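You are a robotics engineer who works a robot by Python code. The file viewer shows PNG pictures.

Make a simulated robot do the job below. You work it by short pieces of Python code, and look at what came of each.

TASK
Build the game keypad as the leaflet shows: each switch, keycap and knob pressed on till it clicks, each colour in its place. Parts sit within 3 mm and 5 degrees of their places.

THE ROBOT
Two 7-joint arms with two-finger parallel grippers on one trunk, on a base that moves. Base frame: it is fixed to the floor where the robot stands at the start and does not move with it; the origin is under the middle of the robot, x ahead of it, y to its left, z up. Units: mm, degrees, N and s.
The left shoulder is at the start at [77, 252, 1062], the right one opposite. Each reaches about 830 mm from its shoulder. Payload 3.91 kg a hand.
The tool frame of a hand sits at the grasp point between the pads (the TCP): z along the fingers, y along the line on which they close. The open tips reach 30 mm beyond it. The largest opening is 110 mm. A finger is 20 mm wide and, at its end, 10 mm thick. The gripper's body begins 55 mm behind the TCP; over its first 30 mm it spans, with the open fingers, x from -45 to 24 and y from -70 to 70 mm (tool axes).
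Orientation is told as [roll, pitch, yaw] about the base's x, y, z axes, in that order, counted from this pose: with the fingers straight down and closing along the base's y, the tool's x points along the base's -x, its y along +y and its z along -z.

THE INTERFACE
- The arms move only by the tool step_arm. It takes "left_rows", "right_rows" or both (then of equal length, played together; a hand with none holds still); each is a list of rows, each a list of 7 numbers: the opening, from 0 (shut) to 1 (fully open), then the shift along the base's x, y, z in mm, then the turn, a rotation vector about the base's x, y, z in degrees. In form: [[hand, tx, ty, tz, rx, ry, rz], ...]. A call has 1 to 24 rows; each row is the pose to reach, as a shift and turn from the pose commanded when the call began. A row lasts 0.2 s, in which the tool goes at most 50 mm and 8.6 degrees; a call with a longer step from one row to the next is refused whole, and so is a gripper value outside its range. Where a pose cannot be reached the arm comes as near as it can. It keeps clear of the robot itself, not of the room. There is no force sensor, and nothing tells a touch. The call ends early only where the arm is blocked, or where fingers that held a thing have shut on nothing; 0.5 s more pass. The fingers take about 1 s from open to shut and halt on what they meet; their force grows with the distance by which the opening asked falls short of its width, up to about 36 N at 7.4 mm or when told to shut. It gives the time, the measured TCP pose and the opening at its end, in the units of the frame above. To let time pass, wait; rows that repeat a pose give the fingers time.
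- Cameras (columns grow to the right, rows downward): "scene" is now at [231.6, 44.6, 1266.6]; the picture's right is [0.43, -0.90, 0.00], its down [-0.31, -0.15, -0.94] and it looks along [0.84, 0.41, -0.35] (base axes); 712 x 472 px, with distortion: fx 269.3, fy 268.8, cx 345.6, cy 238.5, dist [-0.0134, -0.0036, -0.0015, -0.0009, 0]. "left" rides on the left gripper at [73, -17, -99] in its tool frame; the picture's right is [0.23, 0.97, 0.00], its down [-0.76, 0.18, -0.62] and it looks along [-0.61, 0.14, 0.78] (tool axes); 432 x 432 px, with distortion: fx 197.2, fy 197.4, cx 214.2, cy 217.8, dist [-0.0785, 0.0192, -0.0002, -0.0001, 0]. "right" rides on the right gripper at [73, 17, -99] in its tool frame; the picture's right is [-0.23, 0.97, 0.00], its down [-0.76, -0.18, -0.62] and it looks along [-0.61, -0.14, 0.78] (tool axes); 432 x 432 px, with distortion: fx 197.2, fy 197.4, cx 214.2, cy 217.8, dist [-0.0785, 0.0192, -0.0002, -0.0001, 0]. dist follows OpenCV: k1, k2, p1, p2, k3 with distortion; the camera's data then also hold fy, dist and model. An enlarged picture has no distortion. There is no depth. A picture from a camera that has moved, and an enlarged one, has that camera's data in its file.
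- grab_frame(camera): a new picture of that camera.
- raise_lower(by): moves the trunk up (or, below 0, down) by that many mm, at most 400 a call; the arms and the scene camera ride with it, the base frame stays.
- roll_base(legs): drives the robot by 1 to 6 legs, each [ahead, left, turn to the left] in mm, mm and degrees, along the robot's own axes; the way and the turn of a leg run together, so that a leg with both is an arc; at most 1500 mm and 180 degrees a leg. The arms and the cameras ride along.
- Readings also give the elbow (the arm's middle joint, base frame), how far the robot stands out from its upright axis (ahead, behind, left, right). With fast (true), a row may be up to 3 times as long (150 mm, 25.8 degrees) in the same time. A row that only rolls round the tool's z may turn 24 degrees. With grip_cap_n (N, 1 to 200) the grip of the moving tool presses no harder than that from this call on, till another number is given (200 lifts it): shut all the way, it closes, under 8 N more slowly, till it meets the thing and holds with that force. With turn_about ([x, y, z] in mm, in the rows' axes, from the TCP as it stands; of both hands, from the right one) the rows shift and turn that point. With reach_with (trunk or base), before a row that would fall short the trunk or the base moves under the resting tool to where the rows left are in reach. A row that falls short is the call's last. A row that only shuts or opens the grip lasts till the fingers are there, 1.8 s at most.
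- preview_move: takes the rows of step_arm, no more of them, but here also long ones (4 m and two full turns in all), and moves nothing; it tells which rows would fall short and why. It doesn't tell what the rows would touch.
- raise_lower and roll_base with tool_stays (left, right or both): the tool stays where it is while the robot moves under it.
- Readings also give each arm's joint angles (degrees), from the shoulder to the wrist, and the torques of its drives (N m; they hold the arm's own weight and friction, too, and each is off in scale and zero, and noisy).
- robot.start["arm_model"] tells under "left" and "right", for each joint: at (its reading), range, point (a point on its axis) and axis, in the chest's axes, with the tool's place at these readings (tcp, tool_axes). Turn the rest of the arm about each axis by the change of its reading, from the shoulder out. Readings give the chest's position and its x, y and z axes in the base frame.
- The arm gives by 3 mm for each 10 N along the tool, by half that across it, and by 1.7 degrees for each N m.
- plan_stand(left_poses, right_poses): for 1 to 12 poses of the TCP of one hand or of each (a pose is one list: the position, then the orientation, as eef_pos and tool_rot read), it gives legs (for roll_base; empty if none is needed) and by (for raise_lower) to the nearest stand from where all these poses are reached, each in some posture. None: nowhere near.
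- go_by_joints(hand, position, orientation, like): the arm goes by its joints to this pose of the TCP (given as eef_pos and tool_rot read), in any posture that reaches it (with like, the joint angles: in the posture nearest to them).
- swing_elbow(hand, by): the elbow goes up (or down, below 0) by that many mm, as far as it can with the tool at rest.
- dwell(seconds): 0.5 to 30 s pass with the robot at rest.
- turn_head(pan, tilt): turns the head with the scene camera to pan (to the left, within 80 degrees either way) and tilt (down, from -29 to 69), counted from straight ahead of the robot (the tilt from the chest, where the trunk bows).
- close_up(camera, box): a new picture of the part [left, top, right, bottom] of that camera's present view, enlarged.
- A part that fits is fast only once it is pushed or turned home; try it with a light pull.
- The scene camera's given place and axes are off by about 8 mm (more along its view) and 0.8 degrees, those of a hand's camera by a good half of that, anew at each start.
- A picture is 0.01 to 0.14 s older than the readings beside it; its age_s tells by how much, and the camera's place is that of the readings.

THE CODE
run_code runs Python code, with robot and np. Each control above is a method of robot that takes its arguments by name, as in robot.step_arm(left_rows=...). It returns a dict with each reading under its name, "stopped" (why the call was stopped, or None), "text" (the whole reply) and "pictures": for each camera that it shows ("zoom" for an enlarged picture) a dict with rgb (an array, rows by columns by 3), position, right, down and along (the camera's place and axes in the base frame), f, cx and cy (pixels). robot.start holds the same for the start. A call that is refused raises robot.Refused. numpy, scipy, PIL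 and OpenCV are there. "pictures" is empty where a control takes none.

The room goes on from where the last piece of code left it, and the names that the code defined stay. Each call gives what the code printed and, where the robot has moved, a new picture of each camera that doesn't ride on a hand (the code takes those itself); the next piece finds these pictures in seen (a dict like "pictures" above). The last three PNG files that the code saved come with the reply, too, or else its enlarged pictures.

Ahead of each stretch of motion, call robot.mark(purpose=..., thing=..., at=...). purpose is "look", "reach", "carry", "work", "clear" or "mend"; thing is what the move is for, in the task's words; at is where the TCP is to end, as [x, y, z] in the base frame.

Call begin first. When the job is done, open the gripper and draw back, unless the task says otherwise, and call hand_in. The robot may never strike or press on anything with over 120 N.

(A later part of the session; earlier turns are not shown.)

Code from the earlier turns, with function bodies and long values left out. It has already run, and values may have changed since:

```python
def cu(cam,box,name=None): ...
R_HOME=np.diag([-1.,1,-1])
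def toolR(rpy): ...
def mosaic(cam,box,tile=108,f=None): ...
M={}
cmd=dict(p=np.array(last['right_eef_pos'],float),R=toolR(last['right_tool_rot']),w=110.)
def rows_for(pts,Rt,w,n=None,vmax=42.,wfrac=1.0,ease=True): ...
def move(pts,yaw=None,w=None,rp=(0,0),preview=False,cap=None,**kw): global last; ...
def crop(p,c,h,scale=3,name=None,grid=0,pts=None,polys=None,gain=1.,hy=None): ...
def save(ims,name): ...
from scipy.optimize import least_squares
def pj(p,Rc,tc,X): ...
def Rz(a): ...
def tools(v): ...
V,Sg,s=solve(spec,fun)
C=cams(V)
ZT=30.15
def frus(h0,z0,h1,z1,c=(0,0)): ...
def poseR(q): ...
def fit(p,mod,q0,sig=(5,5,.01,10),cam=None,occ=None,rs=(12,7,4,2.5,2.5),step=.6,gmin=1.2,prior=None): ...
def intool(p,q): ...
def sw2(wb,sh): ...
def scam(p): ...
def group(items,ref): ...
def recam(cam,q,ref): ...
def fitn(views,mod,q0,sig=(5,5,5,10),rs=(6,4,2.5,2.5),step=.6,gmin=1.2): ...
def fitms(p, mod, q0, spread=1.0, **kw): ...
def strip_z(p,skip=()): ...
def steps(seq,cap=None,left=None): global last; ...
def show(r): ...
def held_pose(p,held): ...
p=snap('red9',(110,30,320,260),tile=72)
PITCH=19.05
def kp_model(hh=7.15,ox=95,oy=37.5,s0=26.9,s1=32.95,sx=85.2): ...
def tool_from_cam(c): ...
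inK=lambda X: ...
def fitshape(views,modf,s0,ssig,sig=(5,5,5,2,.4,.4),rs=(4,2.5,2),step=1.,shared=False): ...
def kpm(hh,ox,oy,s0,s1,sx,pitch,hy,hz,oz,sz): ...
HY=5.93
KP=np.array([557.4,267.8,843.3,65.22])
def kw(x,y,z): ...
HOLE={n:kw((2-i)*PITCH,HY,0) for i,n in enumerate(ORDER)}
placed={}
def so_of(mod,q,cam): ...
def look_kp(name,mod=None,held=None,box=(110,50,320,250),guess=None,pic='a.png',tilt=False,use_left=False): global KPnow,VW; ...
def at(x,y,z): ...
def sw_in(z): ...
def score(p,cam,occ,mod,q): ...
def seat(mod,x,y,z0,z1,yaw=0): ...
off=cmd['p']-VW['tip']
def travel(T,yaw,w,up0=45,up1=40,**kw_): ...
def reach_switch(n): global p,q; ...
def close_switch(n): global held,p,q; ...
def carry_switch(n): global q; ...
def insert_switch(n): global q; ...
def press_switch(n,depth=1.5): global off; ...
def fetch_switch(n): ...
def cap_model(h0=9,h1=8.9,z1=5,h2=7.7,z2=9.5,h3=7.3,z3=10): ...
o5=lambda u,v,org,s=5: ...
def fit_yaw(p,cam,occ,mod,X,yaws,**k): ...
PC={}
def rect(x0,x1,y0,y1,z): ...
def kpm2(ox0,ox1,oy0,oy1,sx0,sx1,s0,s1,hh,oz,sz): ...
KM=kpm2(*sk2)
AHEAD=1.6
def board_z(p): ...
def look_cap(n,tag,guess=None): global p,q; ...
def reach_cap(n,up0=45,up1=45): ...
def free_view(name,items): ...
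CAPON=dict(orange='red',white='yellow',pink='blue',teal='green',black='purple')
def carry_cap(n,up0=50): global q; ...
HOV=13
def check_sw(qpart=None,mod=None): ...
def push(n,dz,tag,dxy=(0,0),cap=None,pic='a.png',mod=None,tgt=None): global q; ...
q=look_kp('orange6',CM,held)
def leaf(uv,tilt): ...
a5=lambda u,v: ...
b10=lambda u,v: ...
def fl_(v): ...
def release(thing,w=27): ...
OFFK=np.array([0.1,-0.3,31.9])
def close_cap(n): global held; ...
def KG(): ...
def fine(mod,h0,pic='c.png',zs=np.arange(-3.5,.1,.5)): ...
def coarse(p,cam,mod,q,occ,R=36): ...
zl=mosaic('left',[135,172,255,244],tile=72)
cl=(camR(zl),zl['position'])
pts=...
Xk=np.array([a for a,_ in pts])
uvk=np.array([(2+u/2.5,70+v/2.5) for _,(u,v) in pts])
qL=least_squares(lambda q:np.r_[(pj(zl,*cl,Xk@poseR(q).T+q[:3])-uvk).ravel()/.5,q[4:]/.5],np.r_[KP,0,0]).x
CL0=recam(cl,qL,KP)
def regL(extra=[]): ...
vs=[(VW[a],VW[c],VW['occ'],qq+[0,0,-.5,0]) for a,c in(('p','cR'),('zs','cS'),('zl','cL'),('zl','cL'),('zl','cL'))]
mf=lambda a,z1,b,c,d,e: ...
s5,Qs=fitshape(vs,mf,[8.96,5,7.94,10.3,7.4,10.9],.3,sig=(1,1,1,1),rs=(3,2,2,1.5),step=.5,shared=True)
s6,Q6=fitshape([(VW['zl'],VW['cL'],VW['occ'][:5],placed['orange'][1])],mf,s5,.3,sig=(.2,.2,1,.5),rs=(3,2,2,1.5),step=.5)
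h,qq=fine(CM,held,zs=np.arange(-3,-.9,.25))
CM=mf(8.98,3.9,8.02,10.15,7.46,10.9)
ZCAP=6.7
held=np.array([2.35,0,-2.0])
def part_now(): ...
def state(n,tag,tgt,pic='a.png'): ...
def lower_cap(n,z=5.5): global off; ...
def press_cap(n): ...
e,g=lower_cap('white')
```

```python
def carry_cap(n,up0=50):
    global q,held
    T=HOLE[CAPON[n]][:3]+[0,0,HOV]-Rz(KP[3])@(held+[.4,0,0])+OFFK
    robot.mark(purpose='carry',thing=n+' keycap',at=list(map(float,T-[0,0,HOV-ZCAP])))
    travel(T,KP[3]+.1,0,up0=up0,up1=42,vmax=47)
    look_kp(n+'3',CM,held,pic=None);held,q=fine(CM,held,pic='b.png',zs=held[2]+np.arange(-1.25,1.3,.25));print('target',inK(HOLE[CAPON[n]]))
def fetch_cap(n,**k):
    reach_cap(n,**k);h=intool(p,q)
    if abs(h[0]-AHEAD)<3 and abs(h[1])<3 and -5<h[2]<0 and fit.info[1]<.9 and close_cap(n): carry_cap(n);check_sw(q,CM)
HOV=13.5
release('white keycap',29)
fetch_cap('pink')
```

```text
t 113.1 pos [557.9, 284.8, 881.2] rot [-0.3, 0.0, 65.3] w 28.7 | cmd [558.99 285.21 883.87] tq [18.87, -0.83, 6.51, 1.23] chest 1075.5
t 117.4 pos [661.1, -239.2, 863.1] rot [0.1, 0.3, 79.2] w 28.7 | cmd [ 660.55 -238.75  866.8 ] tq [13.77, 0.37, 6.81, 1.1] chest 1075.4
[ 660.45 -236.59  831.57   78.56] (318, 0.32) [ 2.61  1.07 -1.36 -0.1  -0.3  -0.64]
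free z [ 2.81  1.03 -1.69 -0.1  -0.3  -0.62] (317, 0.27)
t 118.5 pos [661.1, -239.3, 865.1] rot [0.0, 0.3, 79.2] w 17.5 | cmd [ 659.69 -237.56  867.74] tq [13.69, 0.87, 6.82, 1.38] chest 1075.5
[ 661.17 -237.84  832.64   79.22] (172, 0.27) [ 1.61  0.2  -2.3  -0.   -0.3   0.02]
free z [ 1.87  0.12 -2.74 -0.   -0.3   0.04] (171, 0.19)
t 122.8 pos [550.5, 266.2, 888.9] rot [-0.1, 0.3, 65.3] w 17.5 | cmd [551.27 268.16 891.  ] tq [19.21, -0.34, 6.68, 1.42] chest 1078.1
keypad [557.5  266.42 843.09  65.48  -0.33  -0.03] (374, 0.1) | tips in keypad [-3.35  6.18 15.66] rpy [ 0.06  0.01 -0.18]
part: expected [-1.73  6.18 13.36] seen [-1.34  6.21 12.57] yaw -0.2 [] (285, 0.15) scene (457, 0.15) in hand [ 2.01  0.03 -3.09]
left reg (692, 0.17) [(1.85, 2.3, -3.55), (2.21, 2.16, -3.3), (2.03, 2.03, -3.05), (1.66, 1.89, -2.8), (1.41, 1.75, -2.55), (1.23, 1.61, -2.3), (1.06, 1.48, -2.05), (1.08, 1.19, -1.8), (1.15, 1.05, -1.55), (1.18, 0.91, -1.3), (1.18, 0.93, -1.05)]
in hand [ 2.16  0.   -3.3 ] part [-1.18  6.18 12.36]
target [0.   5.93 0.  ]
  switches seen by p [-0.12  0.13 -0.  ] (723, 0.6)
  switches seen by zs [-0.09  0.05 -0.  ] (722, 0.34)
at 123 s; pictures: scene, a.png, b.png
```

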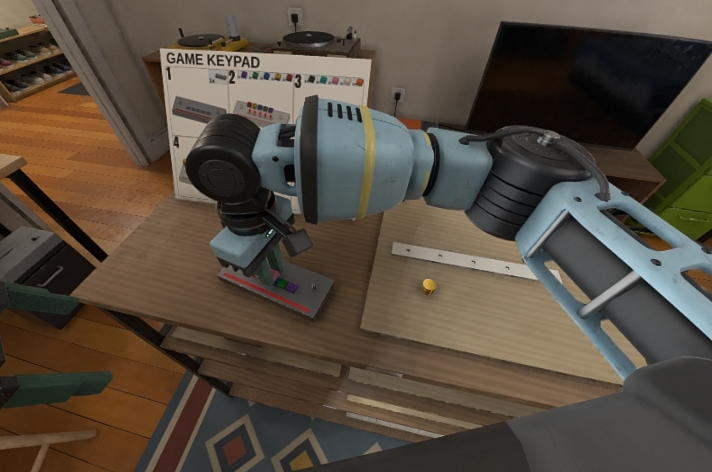

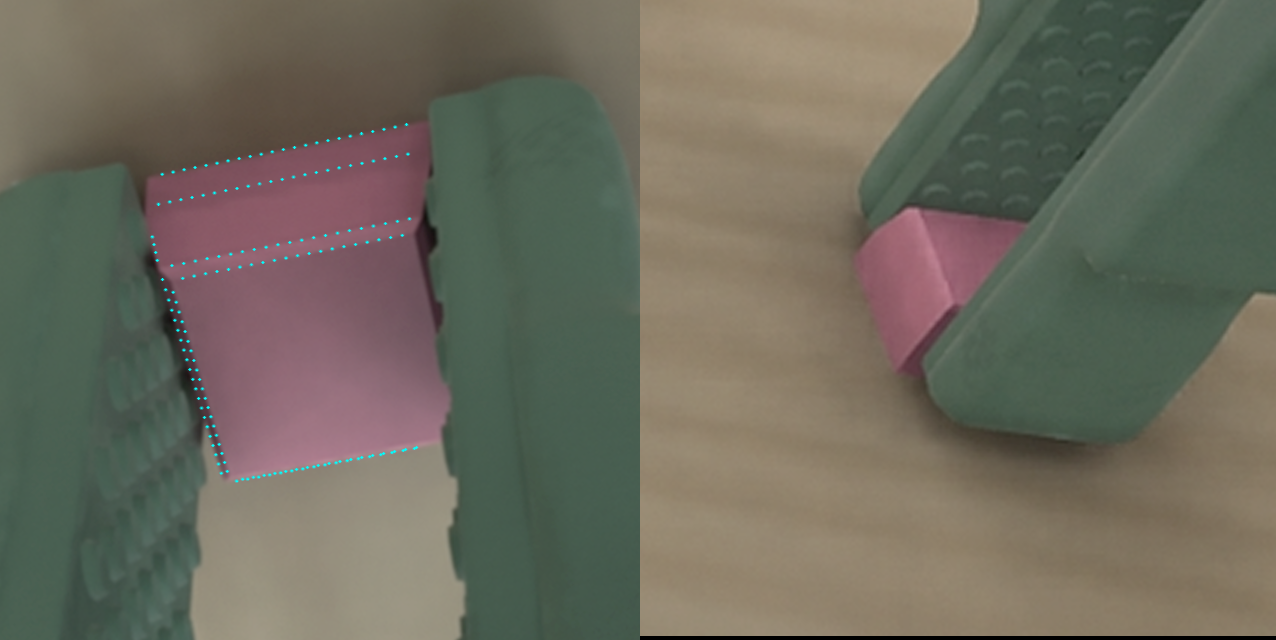

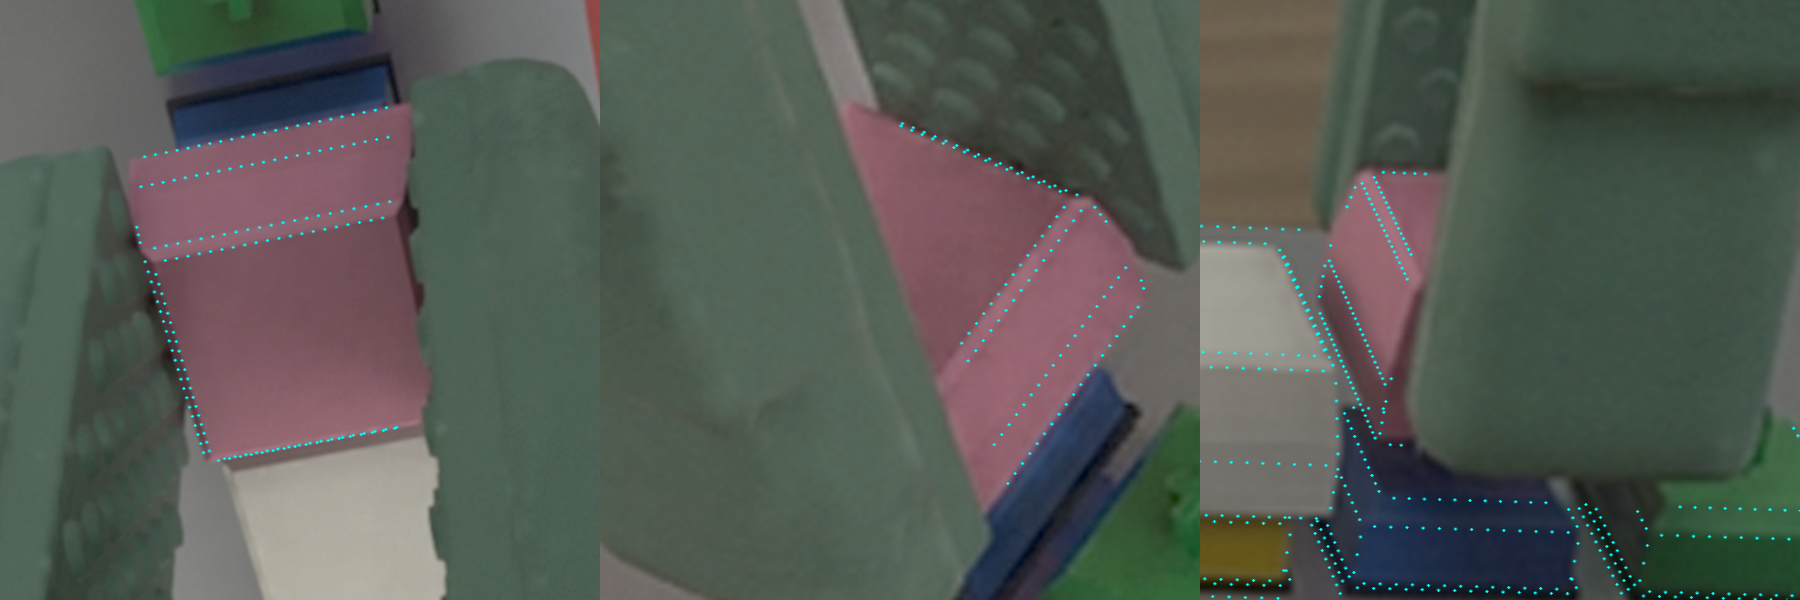

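```python
held=np.array([2.1,0,-3.2])
e,g=lower_cap('pink')
if abs(e[0])<.5 and abs(e[1])<.5 and e[2]<8.3: print(press_cap('pink'))
```

```text
t 123.8 pos [551.4, 269.4, 883.6] rot [-0.1, 0.4, 65.3] w 17.5 | cmd [552.   269.25 884.04] tq [17.08, -1.91, 5.47, 1.18] chest 1078.2
keypad [557.62 267.82 842.92  65.48  -0.35  -0.  ] (360, 0.11) | tips in keypad [-1.42  6.24 10.54] rpy [ 0.05  0.09 -0.18]
  err [0.68 0.3  7.34] give [0.63 0.25 1.84]
at 124 s; pictures: scene, a.png
```

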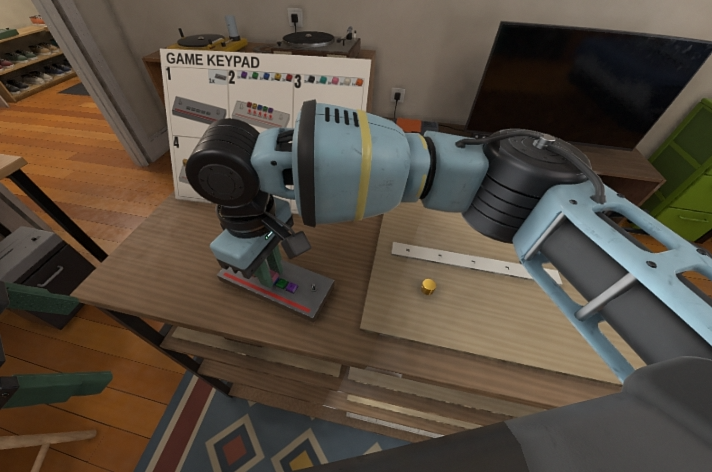

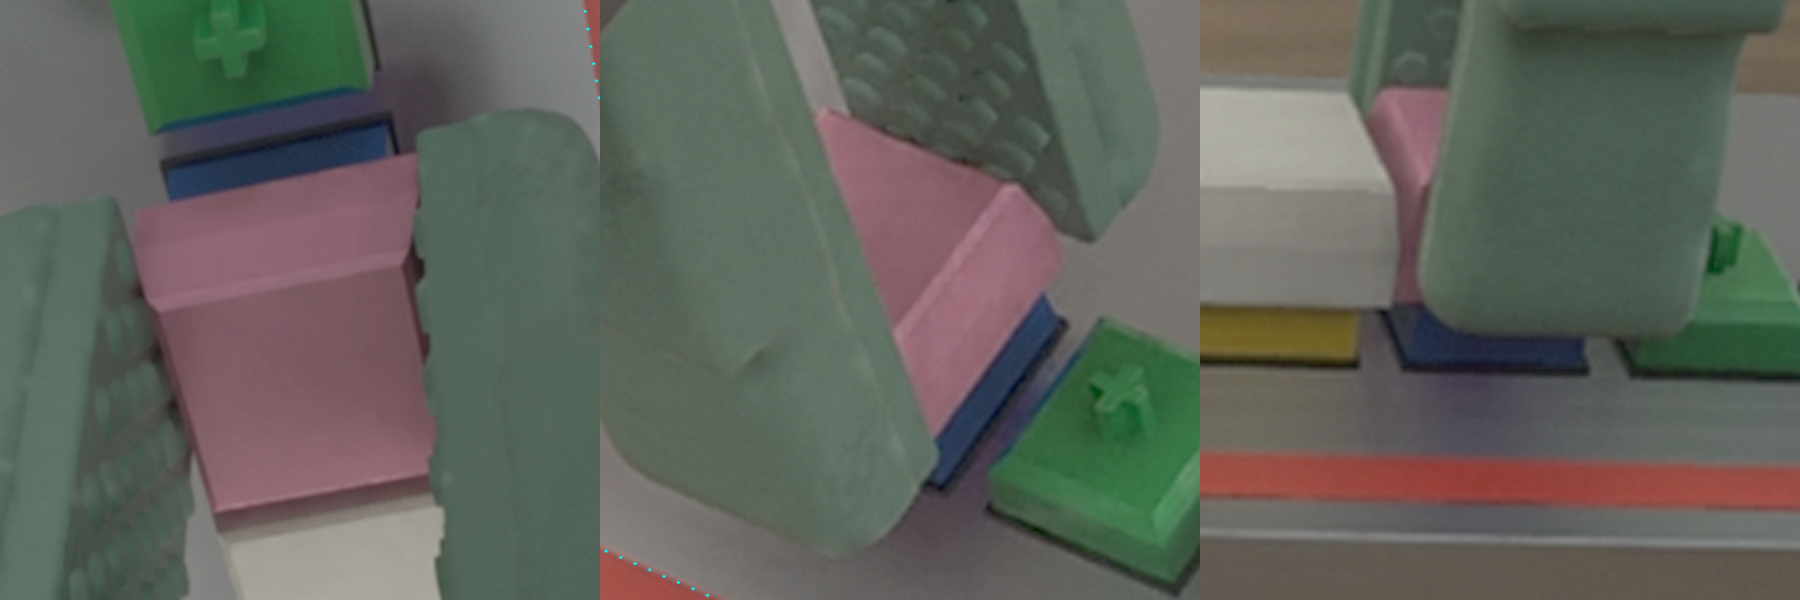

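```python
def nudge(n,e,tgt,tag='4b'):
    c0=cmd['p']-Rz(KP[3])@[e[0],e[1],0];steps([(c0,0)]);return state(n,tag,tgt)
e,g=nudge('pink',e,HOLE['blue'])
if abs(e[0])<.5 and abs(e[1])<.5 and e[2]<8.3: print(press_cap('pink'))
```

```text
t 124.2 pos [552.3, 268.4, 882.9] rot [-0.2, 0.3, 65.4] w 17.5 | cmd [551.99 268.51 884.04] tq [18.29, -0.21, 6.39, 0.82] chest 1078.1
keypad [558.71 267.6  842.94  65.55  -0.21  -0.14] (364, 0.11) | tips in keypad [-2.11  6.02  9.83] rpy [ 0.01  0.16 -0.15]
  err [-0.02  0.09  6.62] give [0.62 0.34 1.13]
t 124.8 pos [552.3, 268.2, 882.8] rot [0.1, -0.1, 65.4] w 17.4 | cmd [551.99 268.51 879.24] tq [13.66, -1.63, 2.99, 0.47] chest 1076.3
keypad [558.68 267.69 842.91  65.45  -0.27  -0.1 ] (365, 0.11) | tips in keypad [-2.17  6.03  9.76] rpy [ 0.31 -0.3  -0.05]
  err [-0.05  0.12  6.57] give [0.56 0.35 5.86]
t 125.4 pos [552.4, 268.5, 882.4] rot [0.1, 0.0, 65.4] w 17.8 | cmd [551.99 268.51 886.64] tq [20.47, -0.62, 8.5, 1.51] chest 1076.4
keypad [558.69 267.67 842.98  65.44  -0.19  -0.14] (357, 0.11) | tips in keypad [-1.88  6.08  9.29] rpy [ 0.31 -0.12 -0.04]
  err [0.23 0.17 6.09] give [ 0.85  0.41 -2.01]
left reg (685, 0.17) [(1.1, 2.78, -4.7), (1.08, 2.64, -4.45), (1.2, 2.5, -4.2), (1.31, 2.36, -3.95), (1.32, 2.38, -3.7), (1.29, 2.24, -3.45), (1.57, 1.95, -3.2), (1.92, 1.96, -2.95), (2.02, 1.83, -2.7), (1.88, 1.69, -2.45), (1.61, 1.55, -2.2)]
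in hand [ 1.83  0.   -2.7 ] part [-0.05  6.1   6.59]
True
at 125 s; pictures: scene, a.png, c.png
```

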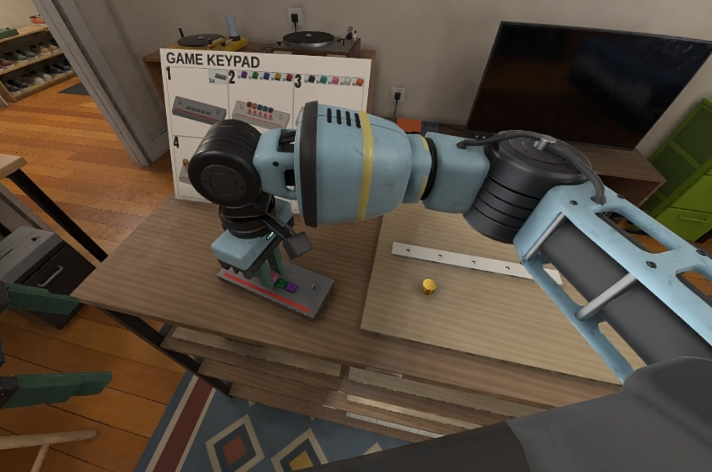

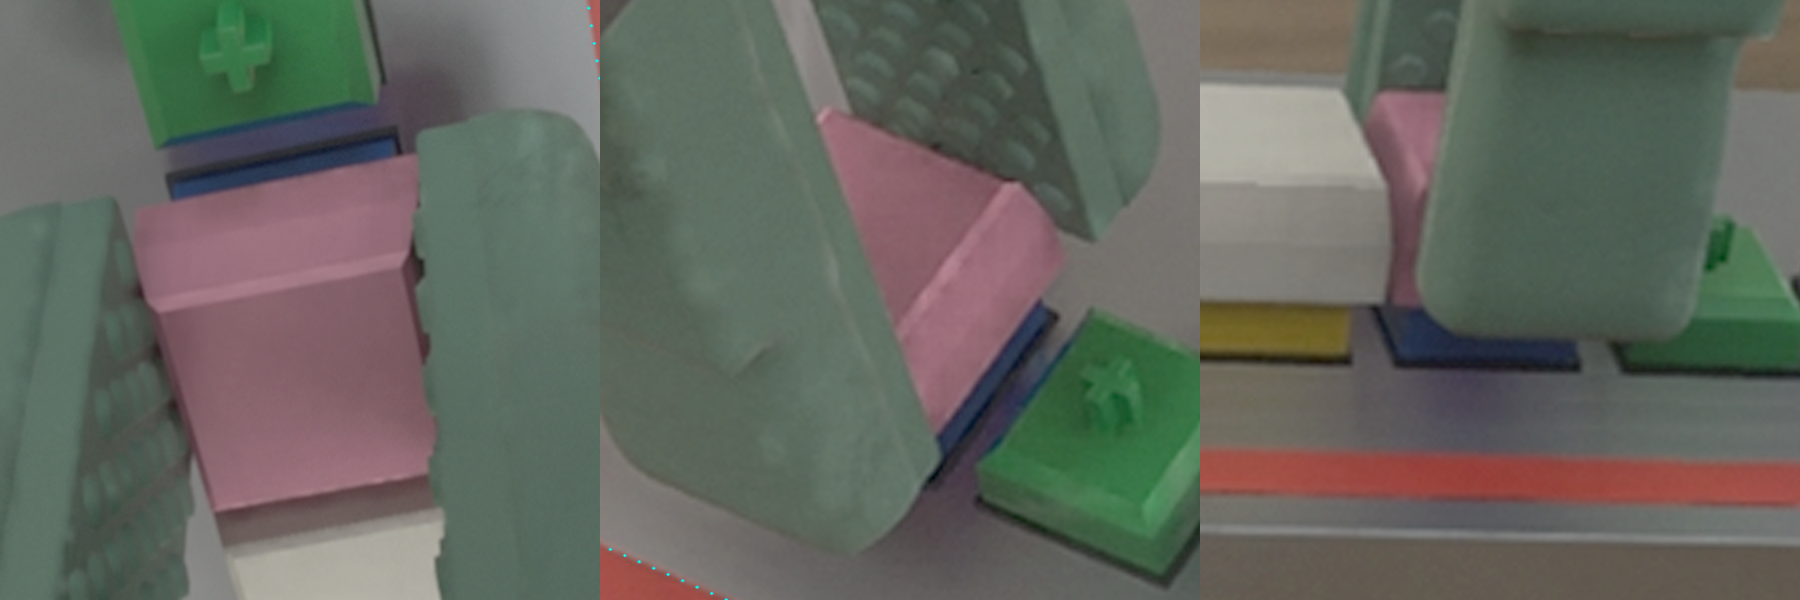

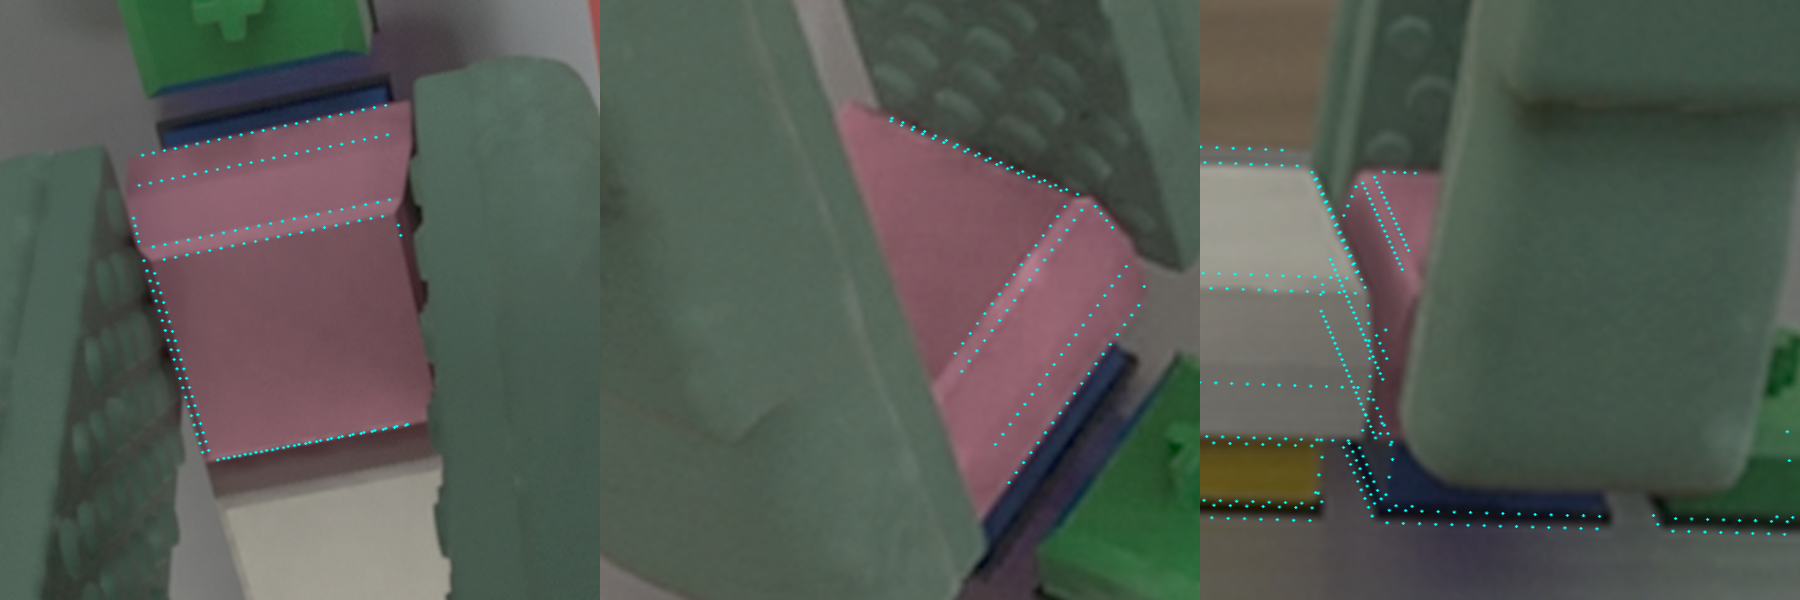

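```python
release('pink keycap',29)
OFFS=np.array([0,0.2,31.8]);OFFK=np.array([0,0,32.0]);ZBr=832.4;AHEAD=1.9
fetch_cap('teal')
```

```text
t 126.1 pos [552.9, 267.8, 883.0] rot [0.1, -0.1, 65.4] w 28.9 | cmd [551.99 268.51 885.64] tq [18.62, -0.98, 6.52, 1.29] chest 1076.6
t 130.0 pos [723.4, -162.2, 863.8] rot [-0.2, -0.2, 70.1] w 28.9 | cmd [ 722.7  -160.16  866.9 ] tq [17.59, -0.13, 6.6, 1.29] chest 1074.3
[ 723.86 -158.78  831.52   70.29] (312, 0.25) [ 3.26  0.85 -2.13  0.2   0.2   0.19]
free z [ 3.47  0.8  -2.46  0.2   0.2   0.22] (312, 0.21)
t 131.1 pos [722.4, -159.1, 864.6] rot [-0.1, -0.2, 70.6] w 17.2 | cmd [ 722.37 -158.59  867.07] tq [17.65, 0.54, 6.58, 1.46] chest 1074.3
[ 722.95 -157.74  832.16   70.56] (165, 0.29) [ 1.35 -0.01 -2.3   0.1   0.2  -0.04]
free z [ 1.94 -0.21 -3.28  0.1   0.2  -0.05] (157, 0.32)
t 135.2 pos [543.2, 250.3, 887.8] rot [0.1, 0.2, 65.2] w 17.1 | cmd [543.3 251.4 891.1] tq [18.63, -1.07, 6.61, 1.01] chest 1074.6
keypad [557.83 267.04 842.4   65.49  -0.29  -0.1 ] (325, 0.1) | tips in keypad [-21.46   6.37  15.19] rpy [ 0.31 -0.02 -0.29]
part: expected [-20.11   6.37  12.89] seen [-20.09   6.33  13.03] yaw -0.48 [] (262, 0.23) scene (384, 0.14) in hand [ 1.37 -0.04 -2.16]
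left reg (690, 0.17) [(1.14, 2.04, -3.55), (1.13, 1.9, -3.3), (1.27, 1.76, -3.05), (1.45, 1.78, -2.8), (1.62, 1.64, -2.55), (1.81, 1.5, -2.3), (1.98, 1.36, -2.05), (1.9, 1.23, -1.8), (1.62, 1.09, -1.55), (1.47, 0.95, -1.3), (1.36, 0.81, -1.05)]
in hand [ 1.36  0.   -2.05] part [-20.1    6.37  13.14]
target [-19.05   5.93   0.  ]
  switches seen by p [-0.04  0.14  0.  ] (423, 0.53)
  switches seen by zs [-0.06  0.07 -0.  ] (410, 0.35)
at 135 s; pictures: scene, a.png, b.png
```

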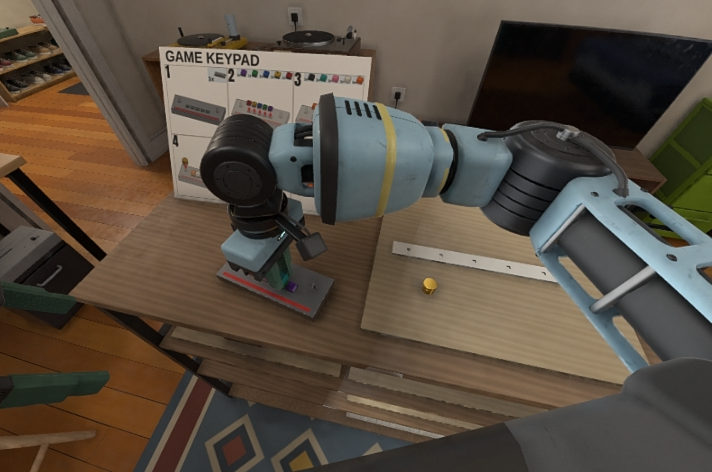

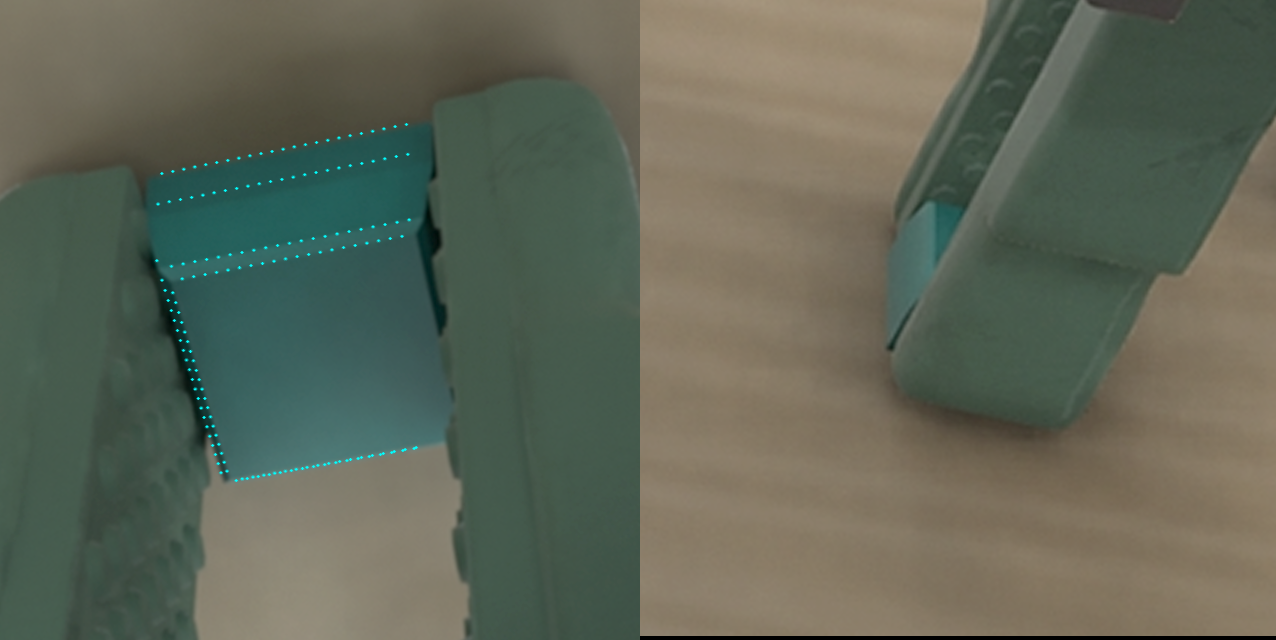

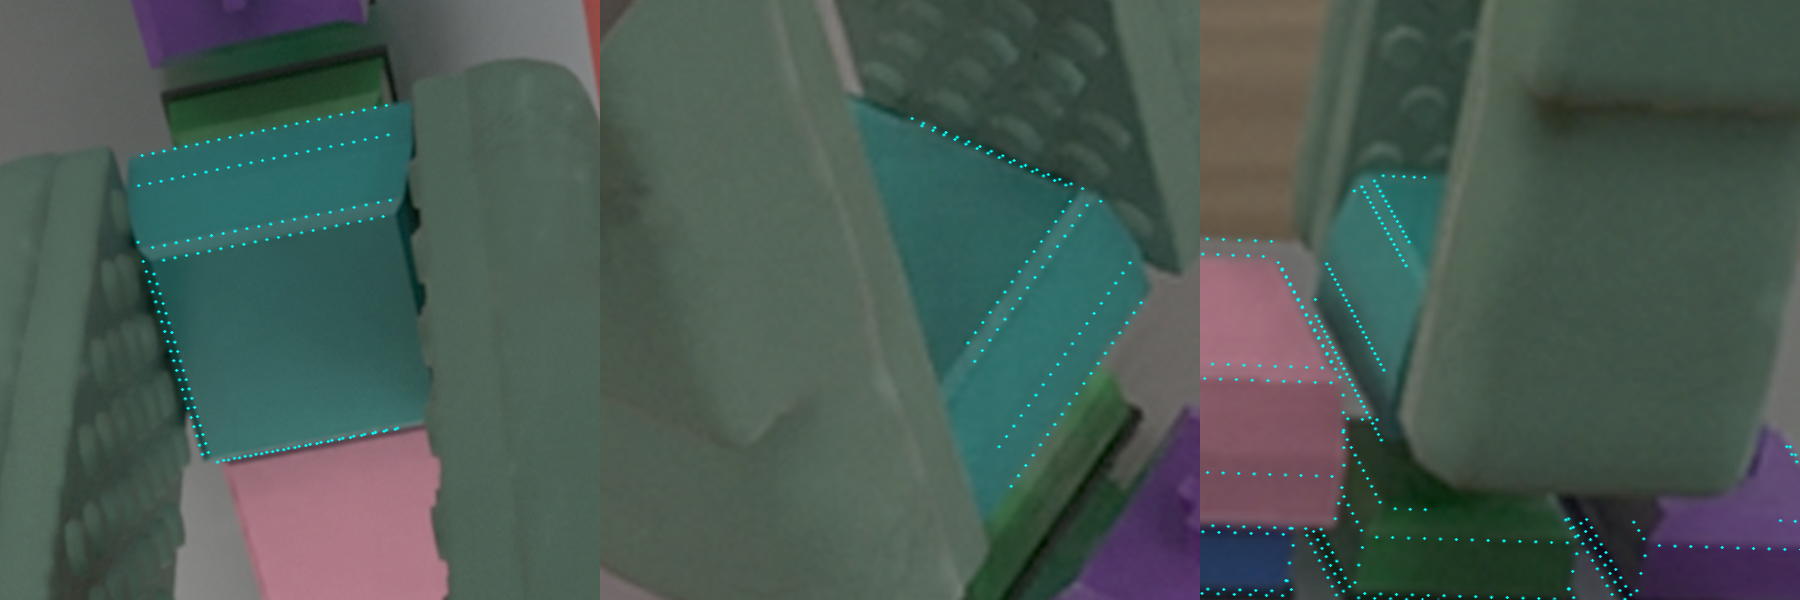

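```python
def lower_cap(n,z=5.5,gain=.7):
    global off
    off=cmd['p']-VW['tip'];tgt=HOLE[CAPON[n]]
    d=(tgt[:3]+Rz(KP[3])@[0,.1,z]-part_now())*[gain,gain,1];c0=cmd['p'].copy()
    steps([(c0+d*[.85,.85,.1],0),(c0+d*[1,1,.4],0),(c0+d*[1,1,.75],0),(c0+d,0)])
    return state(n,'4',tgt)
def fit_cap(n):
    e,g=lower_cap(n)
    if max(abs(e[:2]))>=.5 and max(abs(e[:2]))<1.2: e,g=nudge(n,e,HOLE[CAPON[n]])
    if max(abs(e[:2]))<.5 and e[2]<8.3: print(press_cap(n))
fit_cap('teal')
```

```text
t 136.3 pos [544.5, 251.4, 881.5] rot [0.0, 0.3, 65.2] w 17.1 | cmd [543.82 251.97 883.46] tq [18.3, -0.67, 6.79, 1.17] chest 1074.6
keypad [558.43 267.23 842.63  65.44  -0.35  -0.12] (327, 0.1) | tips in keypad [-20.39   6.05   8.65] rpy [ 0.26  0.03 -0.24]
  err [0.02 0.12 6.6 ] give [ 0.34 -0.08  1.1 ]
t 136.9 pos [544.3, 251.4, 881.5] rot [-0.2, 0.1, 65.2] w 17.0 | cmd [543.82 251.97 878.66] tq [14.0, -0.73, 3.27, 1.22] chest 1073.8
keypad [558.44 267.33 842.75  65.44  -0.35  -0.18] (327, 0.11) | tips in keypad [-20.45   6.09   8.55] rpy [ 0.11 -0.14 -0.24]
  err [-0.03  0.16  6.5 ] give [ 0.28 -0.04  5.8 ]
t 137.5 pos [544.4, 251.4, 881.5] rot [-0.2, 0.2, 65.2] w 17.8 | cmd [543.82 251.97 886.06] tq [20.88, -0.62, 8.61, 1.13] chest 1073.9
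keypad [558.48 267.25 842.74  65.43  -0.37  -0.17] (318, 0.1) | tips in keypad [-20.42   6.06   8.55] rpy [ 0.11 -0.07 -0.23]
  err [-0.    0.13  6.5 ] give [ 0.31 -0.06 -1.6 ]
left reg (682, 0.18) [(1.09, 2.04, -3.55), (1.24, 1.9, -3.3), (1.36, 1.91, -3.05), (1.43, 1.78, -2.8), (1.54, 1.64, -2.55), (1.93, 1.5, -2.3), (2.23, 1.36, -2.05), (1.96, 1.23, -1.8), (1.6, 1.09, -1.55), (1.53, 0.95, -1.3), (1.51, 0.81, -1.05)]
in hand [ 1.36  0.   -2.05] part [-19.05   6.06   6.5 ]
True
at 138 s; pictures: scene, a.png, c.png
```

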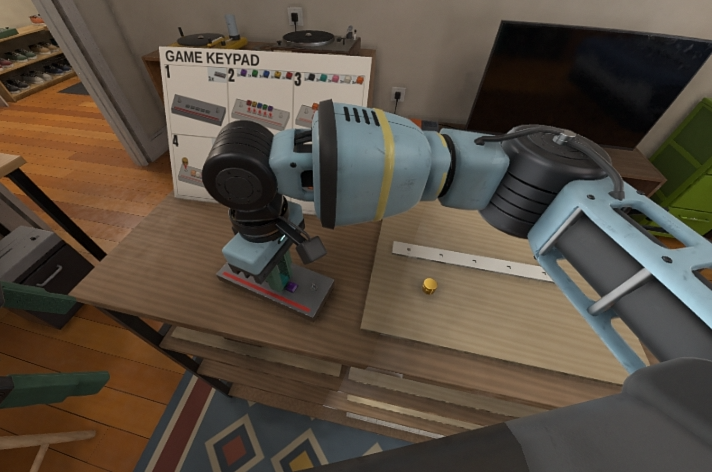

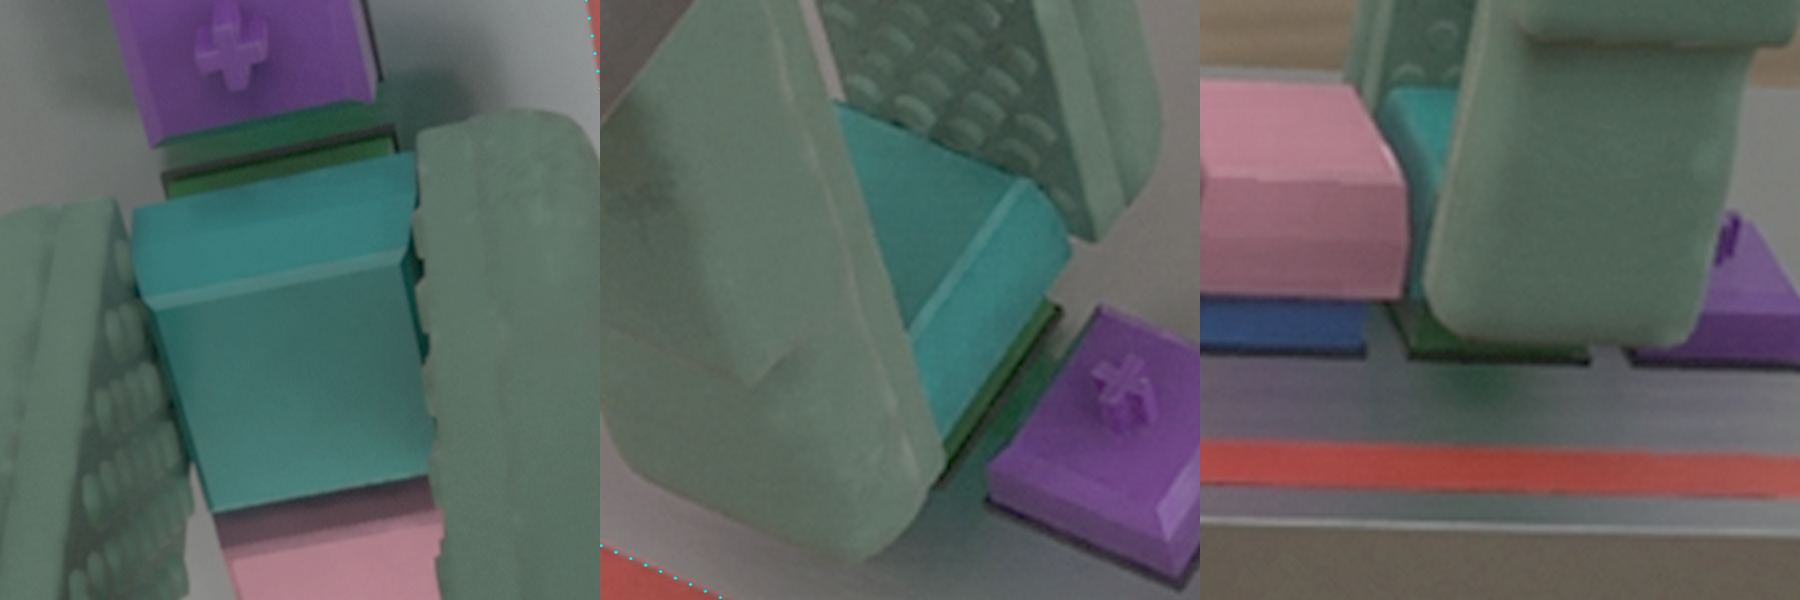

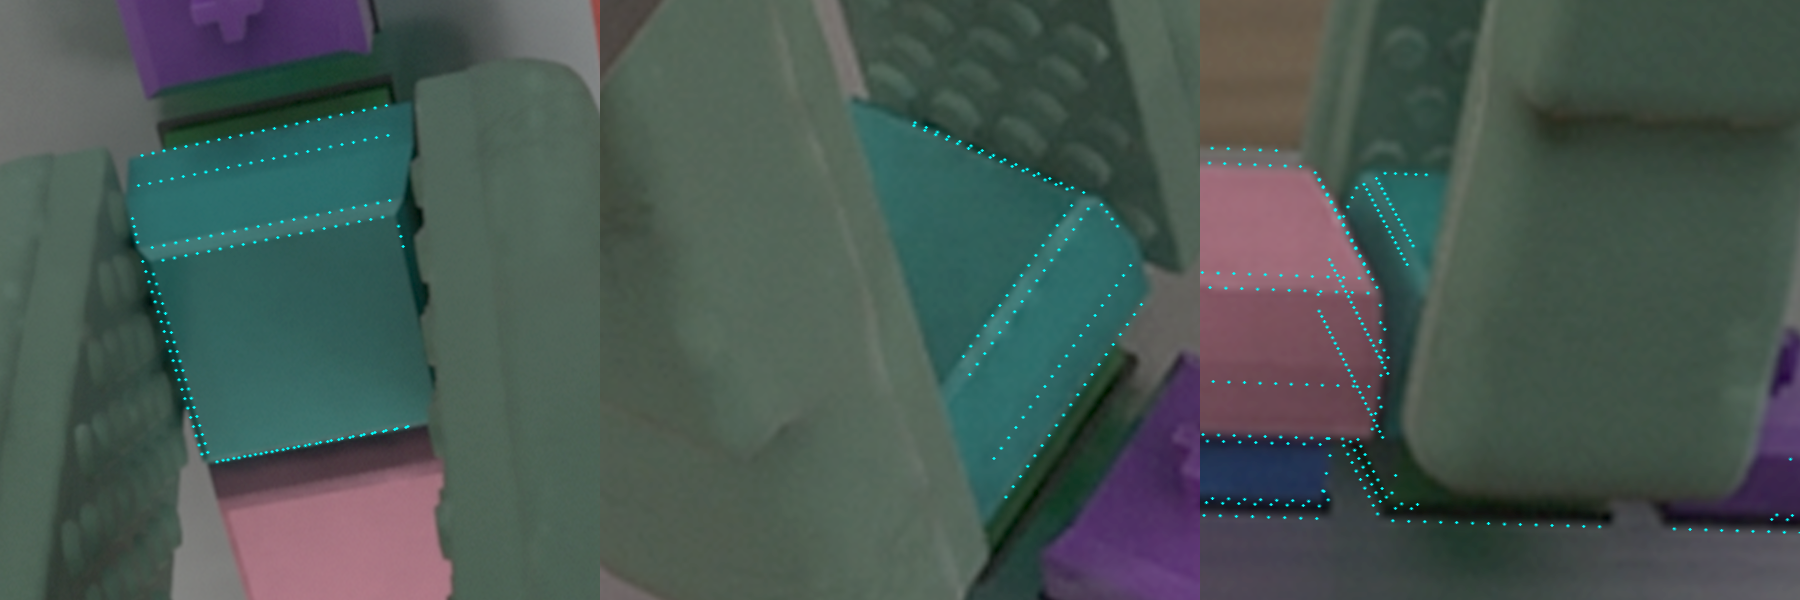

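```python
R_,t_=tools(V)['R2']
def boxp(x0,x1,y0,y1,z0,z1):
    v=frus(((x1-x0)/2,(y1-y0)/2),z0,((x1-x0)/2,(y1-y0)/2),z1,((x0+x1)/2,(y0+y1)/2));return v
def polys(p,cam,v): 
    u=pj(p,*cam,v);return [u[:4],u[4:]]+[u[[i,i+4]] for i in range(4)]
hand=[boxp(-24,24,-62,62,-95,-55),boxp(-55,-24,-18,18,-120,-65)]
save([crop(M['S2'],(2250,280),330,1.5,hy=280,polys=sum([polys(M['S2'],C['S2'],b@R_.T+t_) for b in hand],[]))],'a.png')
z=cu('scene',[180,90,360,330]);cz=scam(z);Rt=VW['Rt'];tt=VW['tip']-Rt@[0,0,ZT]
save([crop(z,(356,237),356,2,hy=237,polys=sum([polys(z,cz,b@Rt.T+tt) for b in hand+[boxp(-50,50,-50,50,-240,-140)]],[]))],'b.png')
edge=np.array([[713+(z-827)*.566+s*.168,124-(z-827)*.096+s*.986,z] for z in range(827,1095,5) for s in range(0,300,10)])
def clear(T,yaw):
    Lc=(edge-T)@toolR([0,0,yaw]);out=[]
    for b in hand+[boxp(-55,55,-55,55,-245,-135),boxp(24,100,-10,45,-130,-75)]:
        out.append(np.linalg.norm(np.maximum(0,np.maximum(b.min(0)-Lc,Lc-b.max(0))),axis=1).min())
    return np.round(out)
T=np.r_[PC['black'][:2],866]
for yaw in(21.4,111.4):
    for path in ([cmd['p']+[0,0,45],T+[0,0,60],T],[cmd['p']+[0,0,45],[640,10,930],T+[0,0,55],T]):
        rows=rows_for(path,toolR([0,0,yaw]),29);print(yaw,len(rows),np.min([clear(cmd['p']+r[1:4],65.3+r[6]) for r in rows],0),clear(T,yaw),robot.preview_move(right_rows=rows)['text'][:100])
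```

```text
21.4 15 [24. 25. 15. 69.] [24. 51. 15. 69.] every row is in reach
21.4 17 [24. 44. 15. 69.] [24. 51. 15. 69.] every row is in reach
111.4 15 [13. 32. 15. 87.] [ 51.  33.  15. 105.] every row is in reach
111.4 17 [ 46.  33.  15. 105.] [ 51.  33.  15. 105.] every row is in reach
at 138 s; pictures: scene, a.png, b.png
```

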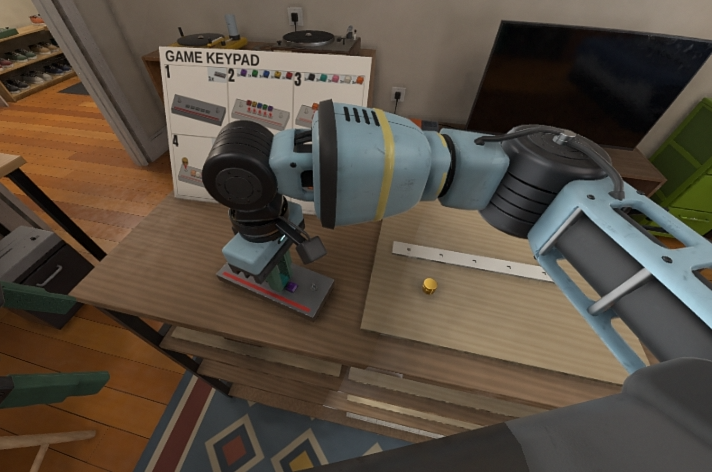

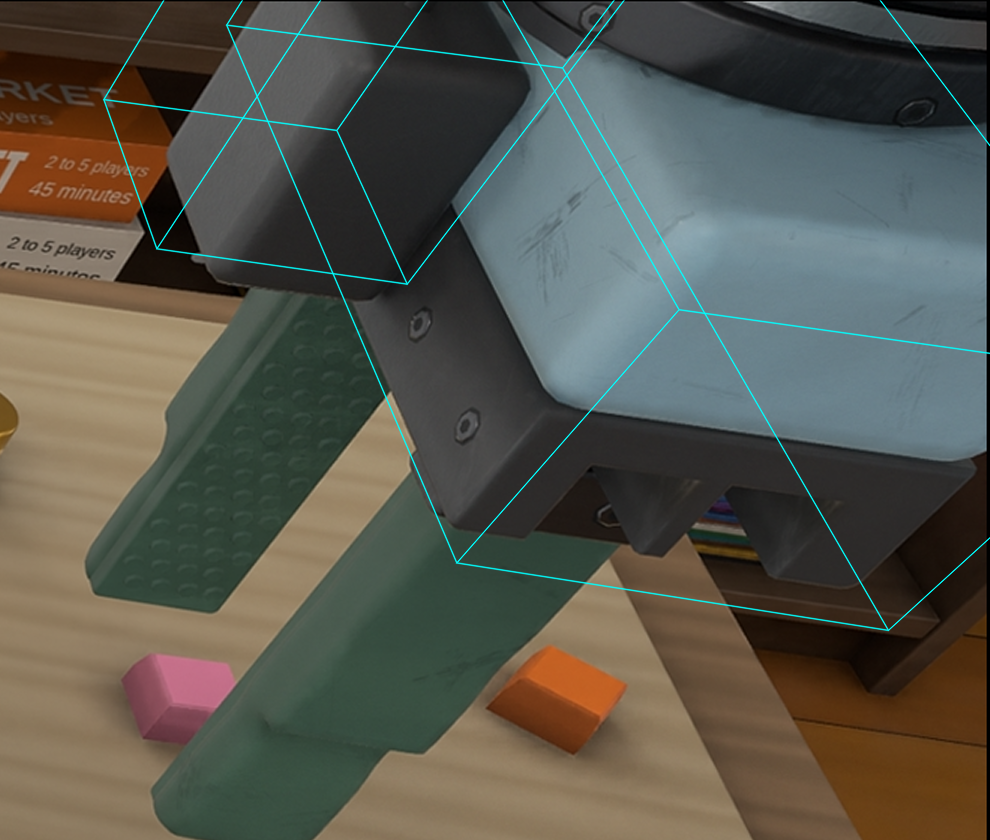

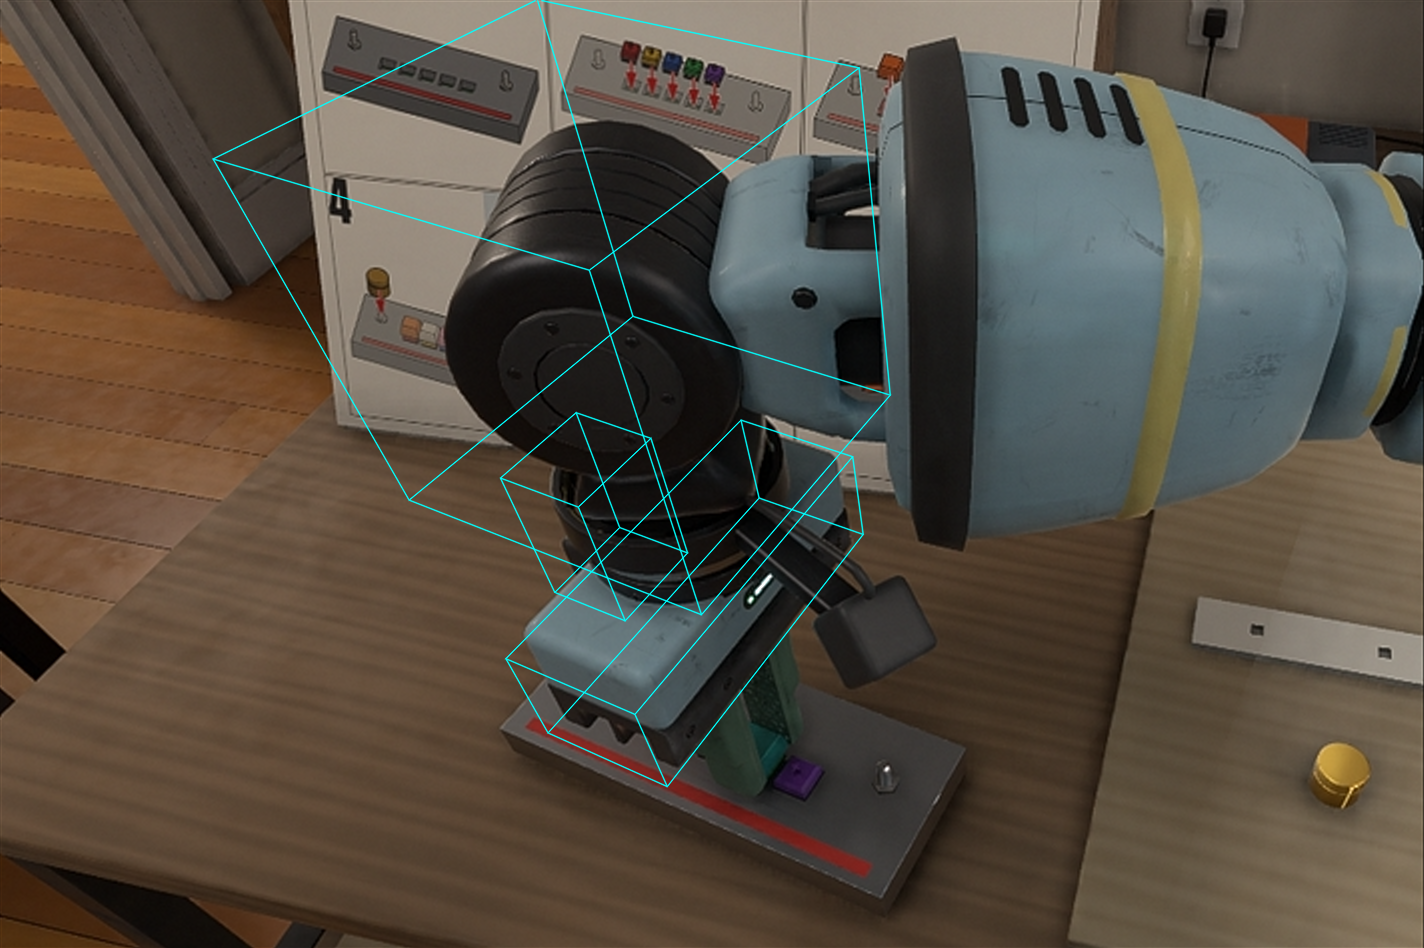

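```python
VIA=[]
def travel(T,yaw,w,up0=45,up1=40,**kw_):
    zt=max(cmd['p'][2]+up0,T[2]+up1)
    return move([np.r_[cmd['p'][:2],zt]]+[np.r_[v,zt] for v in VIA]+[np.r_[T[:2],zt],T],yaw=yaw,w=w,wfrac=.01,**kw_)
release('teal keycap',29)
PC['black'][3]=111.4;VIA=[[650,25]]
reach_cap('black',up0=42)
```

```text
t 138.2 pos [544.3, 250.9, 883.3] rot [-0.1, 0.2, 65.2] w 28.7 | cmd [543.82 251.97 885.06] tq [18.68, -0.44, 6.64, 1.17] chest 1074.1
t 141.7 pos [775.1, 22.3, 864.9] rot [0.0, -0.3, 111.2] w 28.7 | cmd [776.05  20.93 866.9 ] tq [22.47, -0.02, 5.29, 1.57] chest 1074.4
[775.56  22.62 832.07 111.38] (312, 0.33) [-0.04 -0.54 -2.68  0.    0.3   0.18]
free z [ 0.33 -0.63 -3.26  0.    0.3   0.25] (312, 0.23)
at 142 s; pictures: scene, a.png
```

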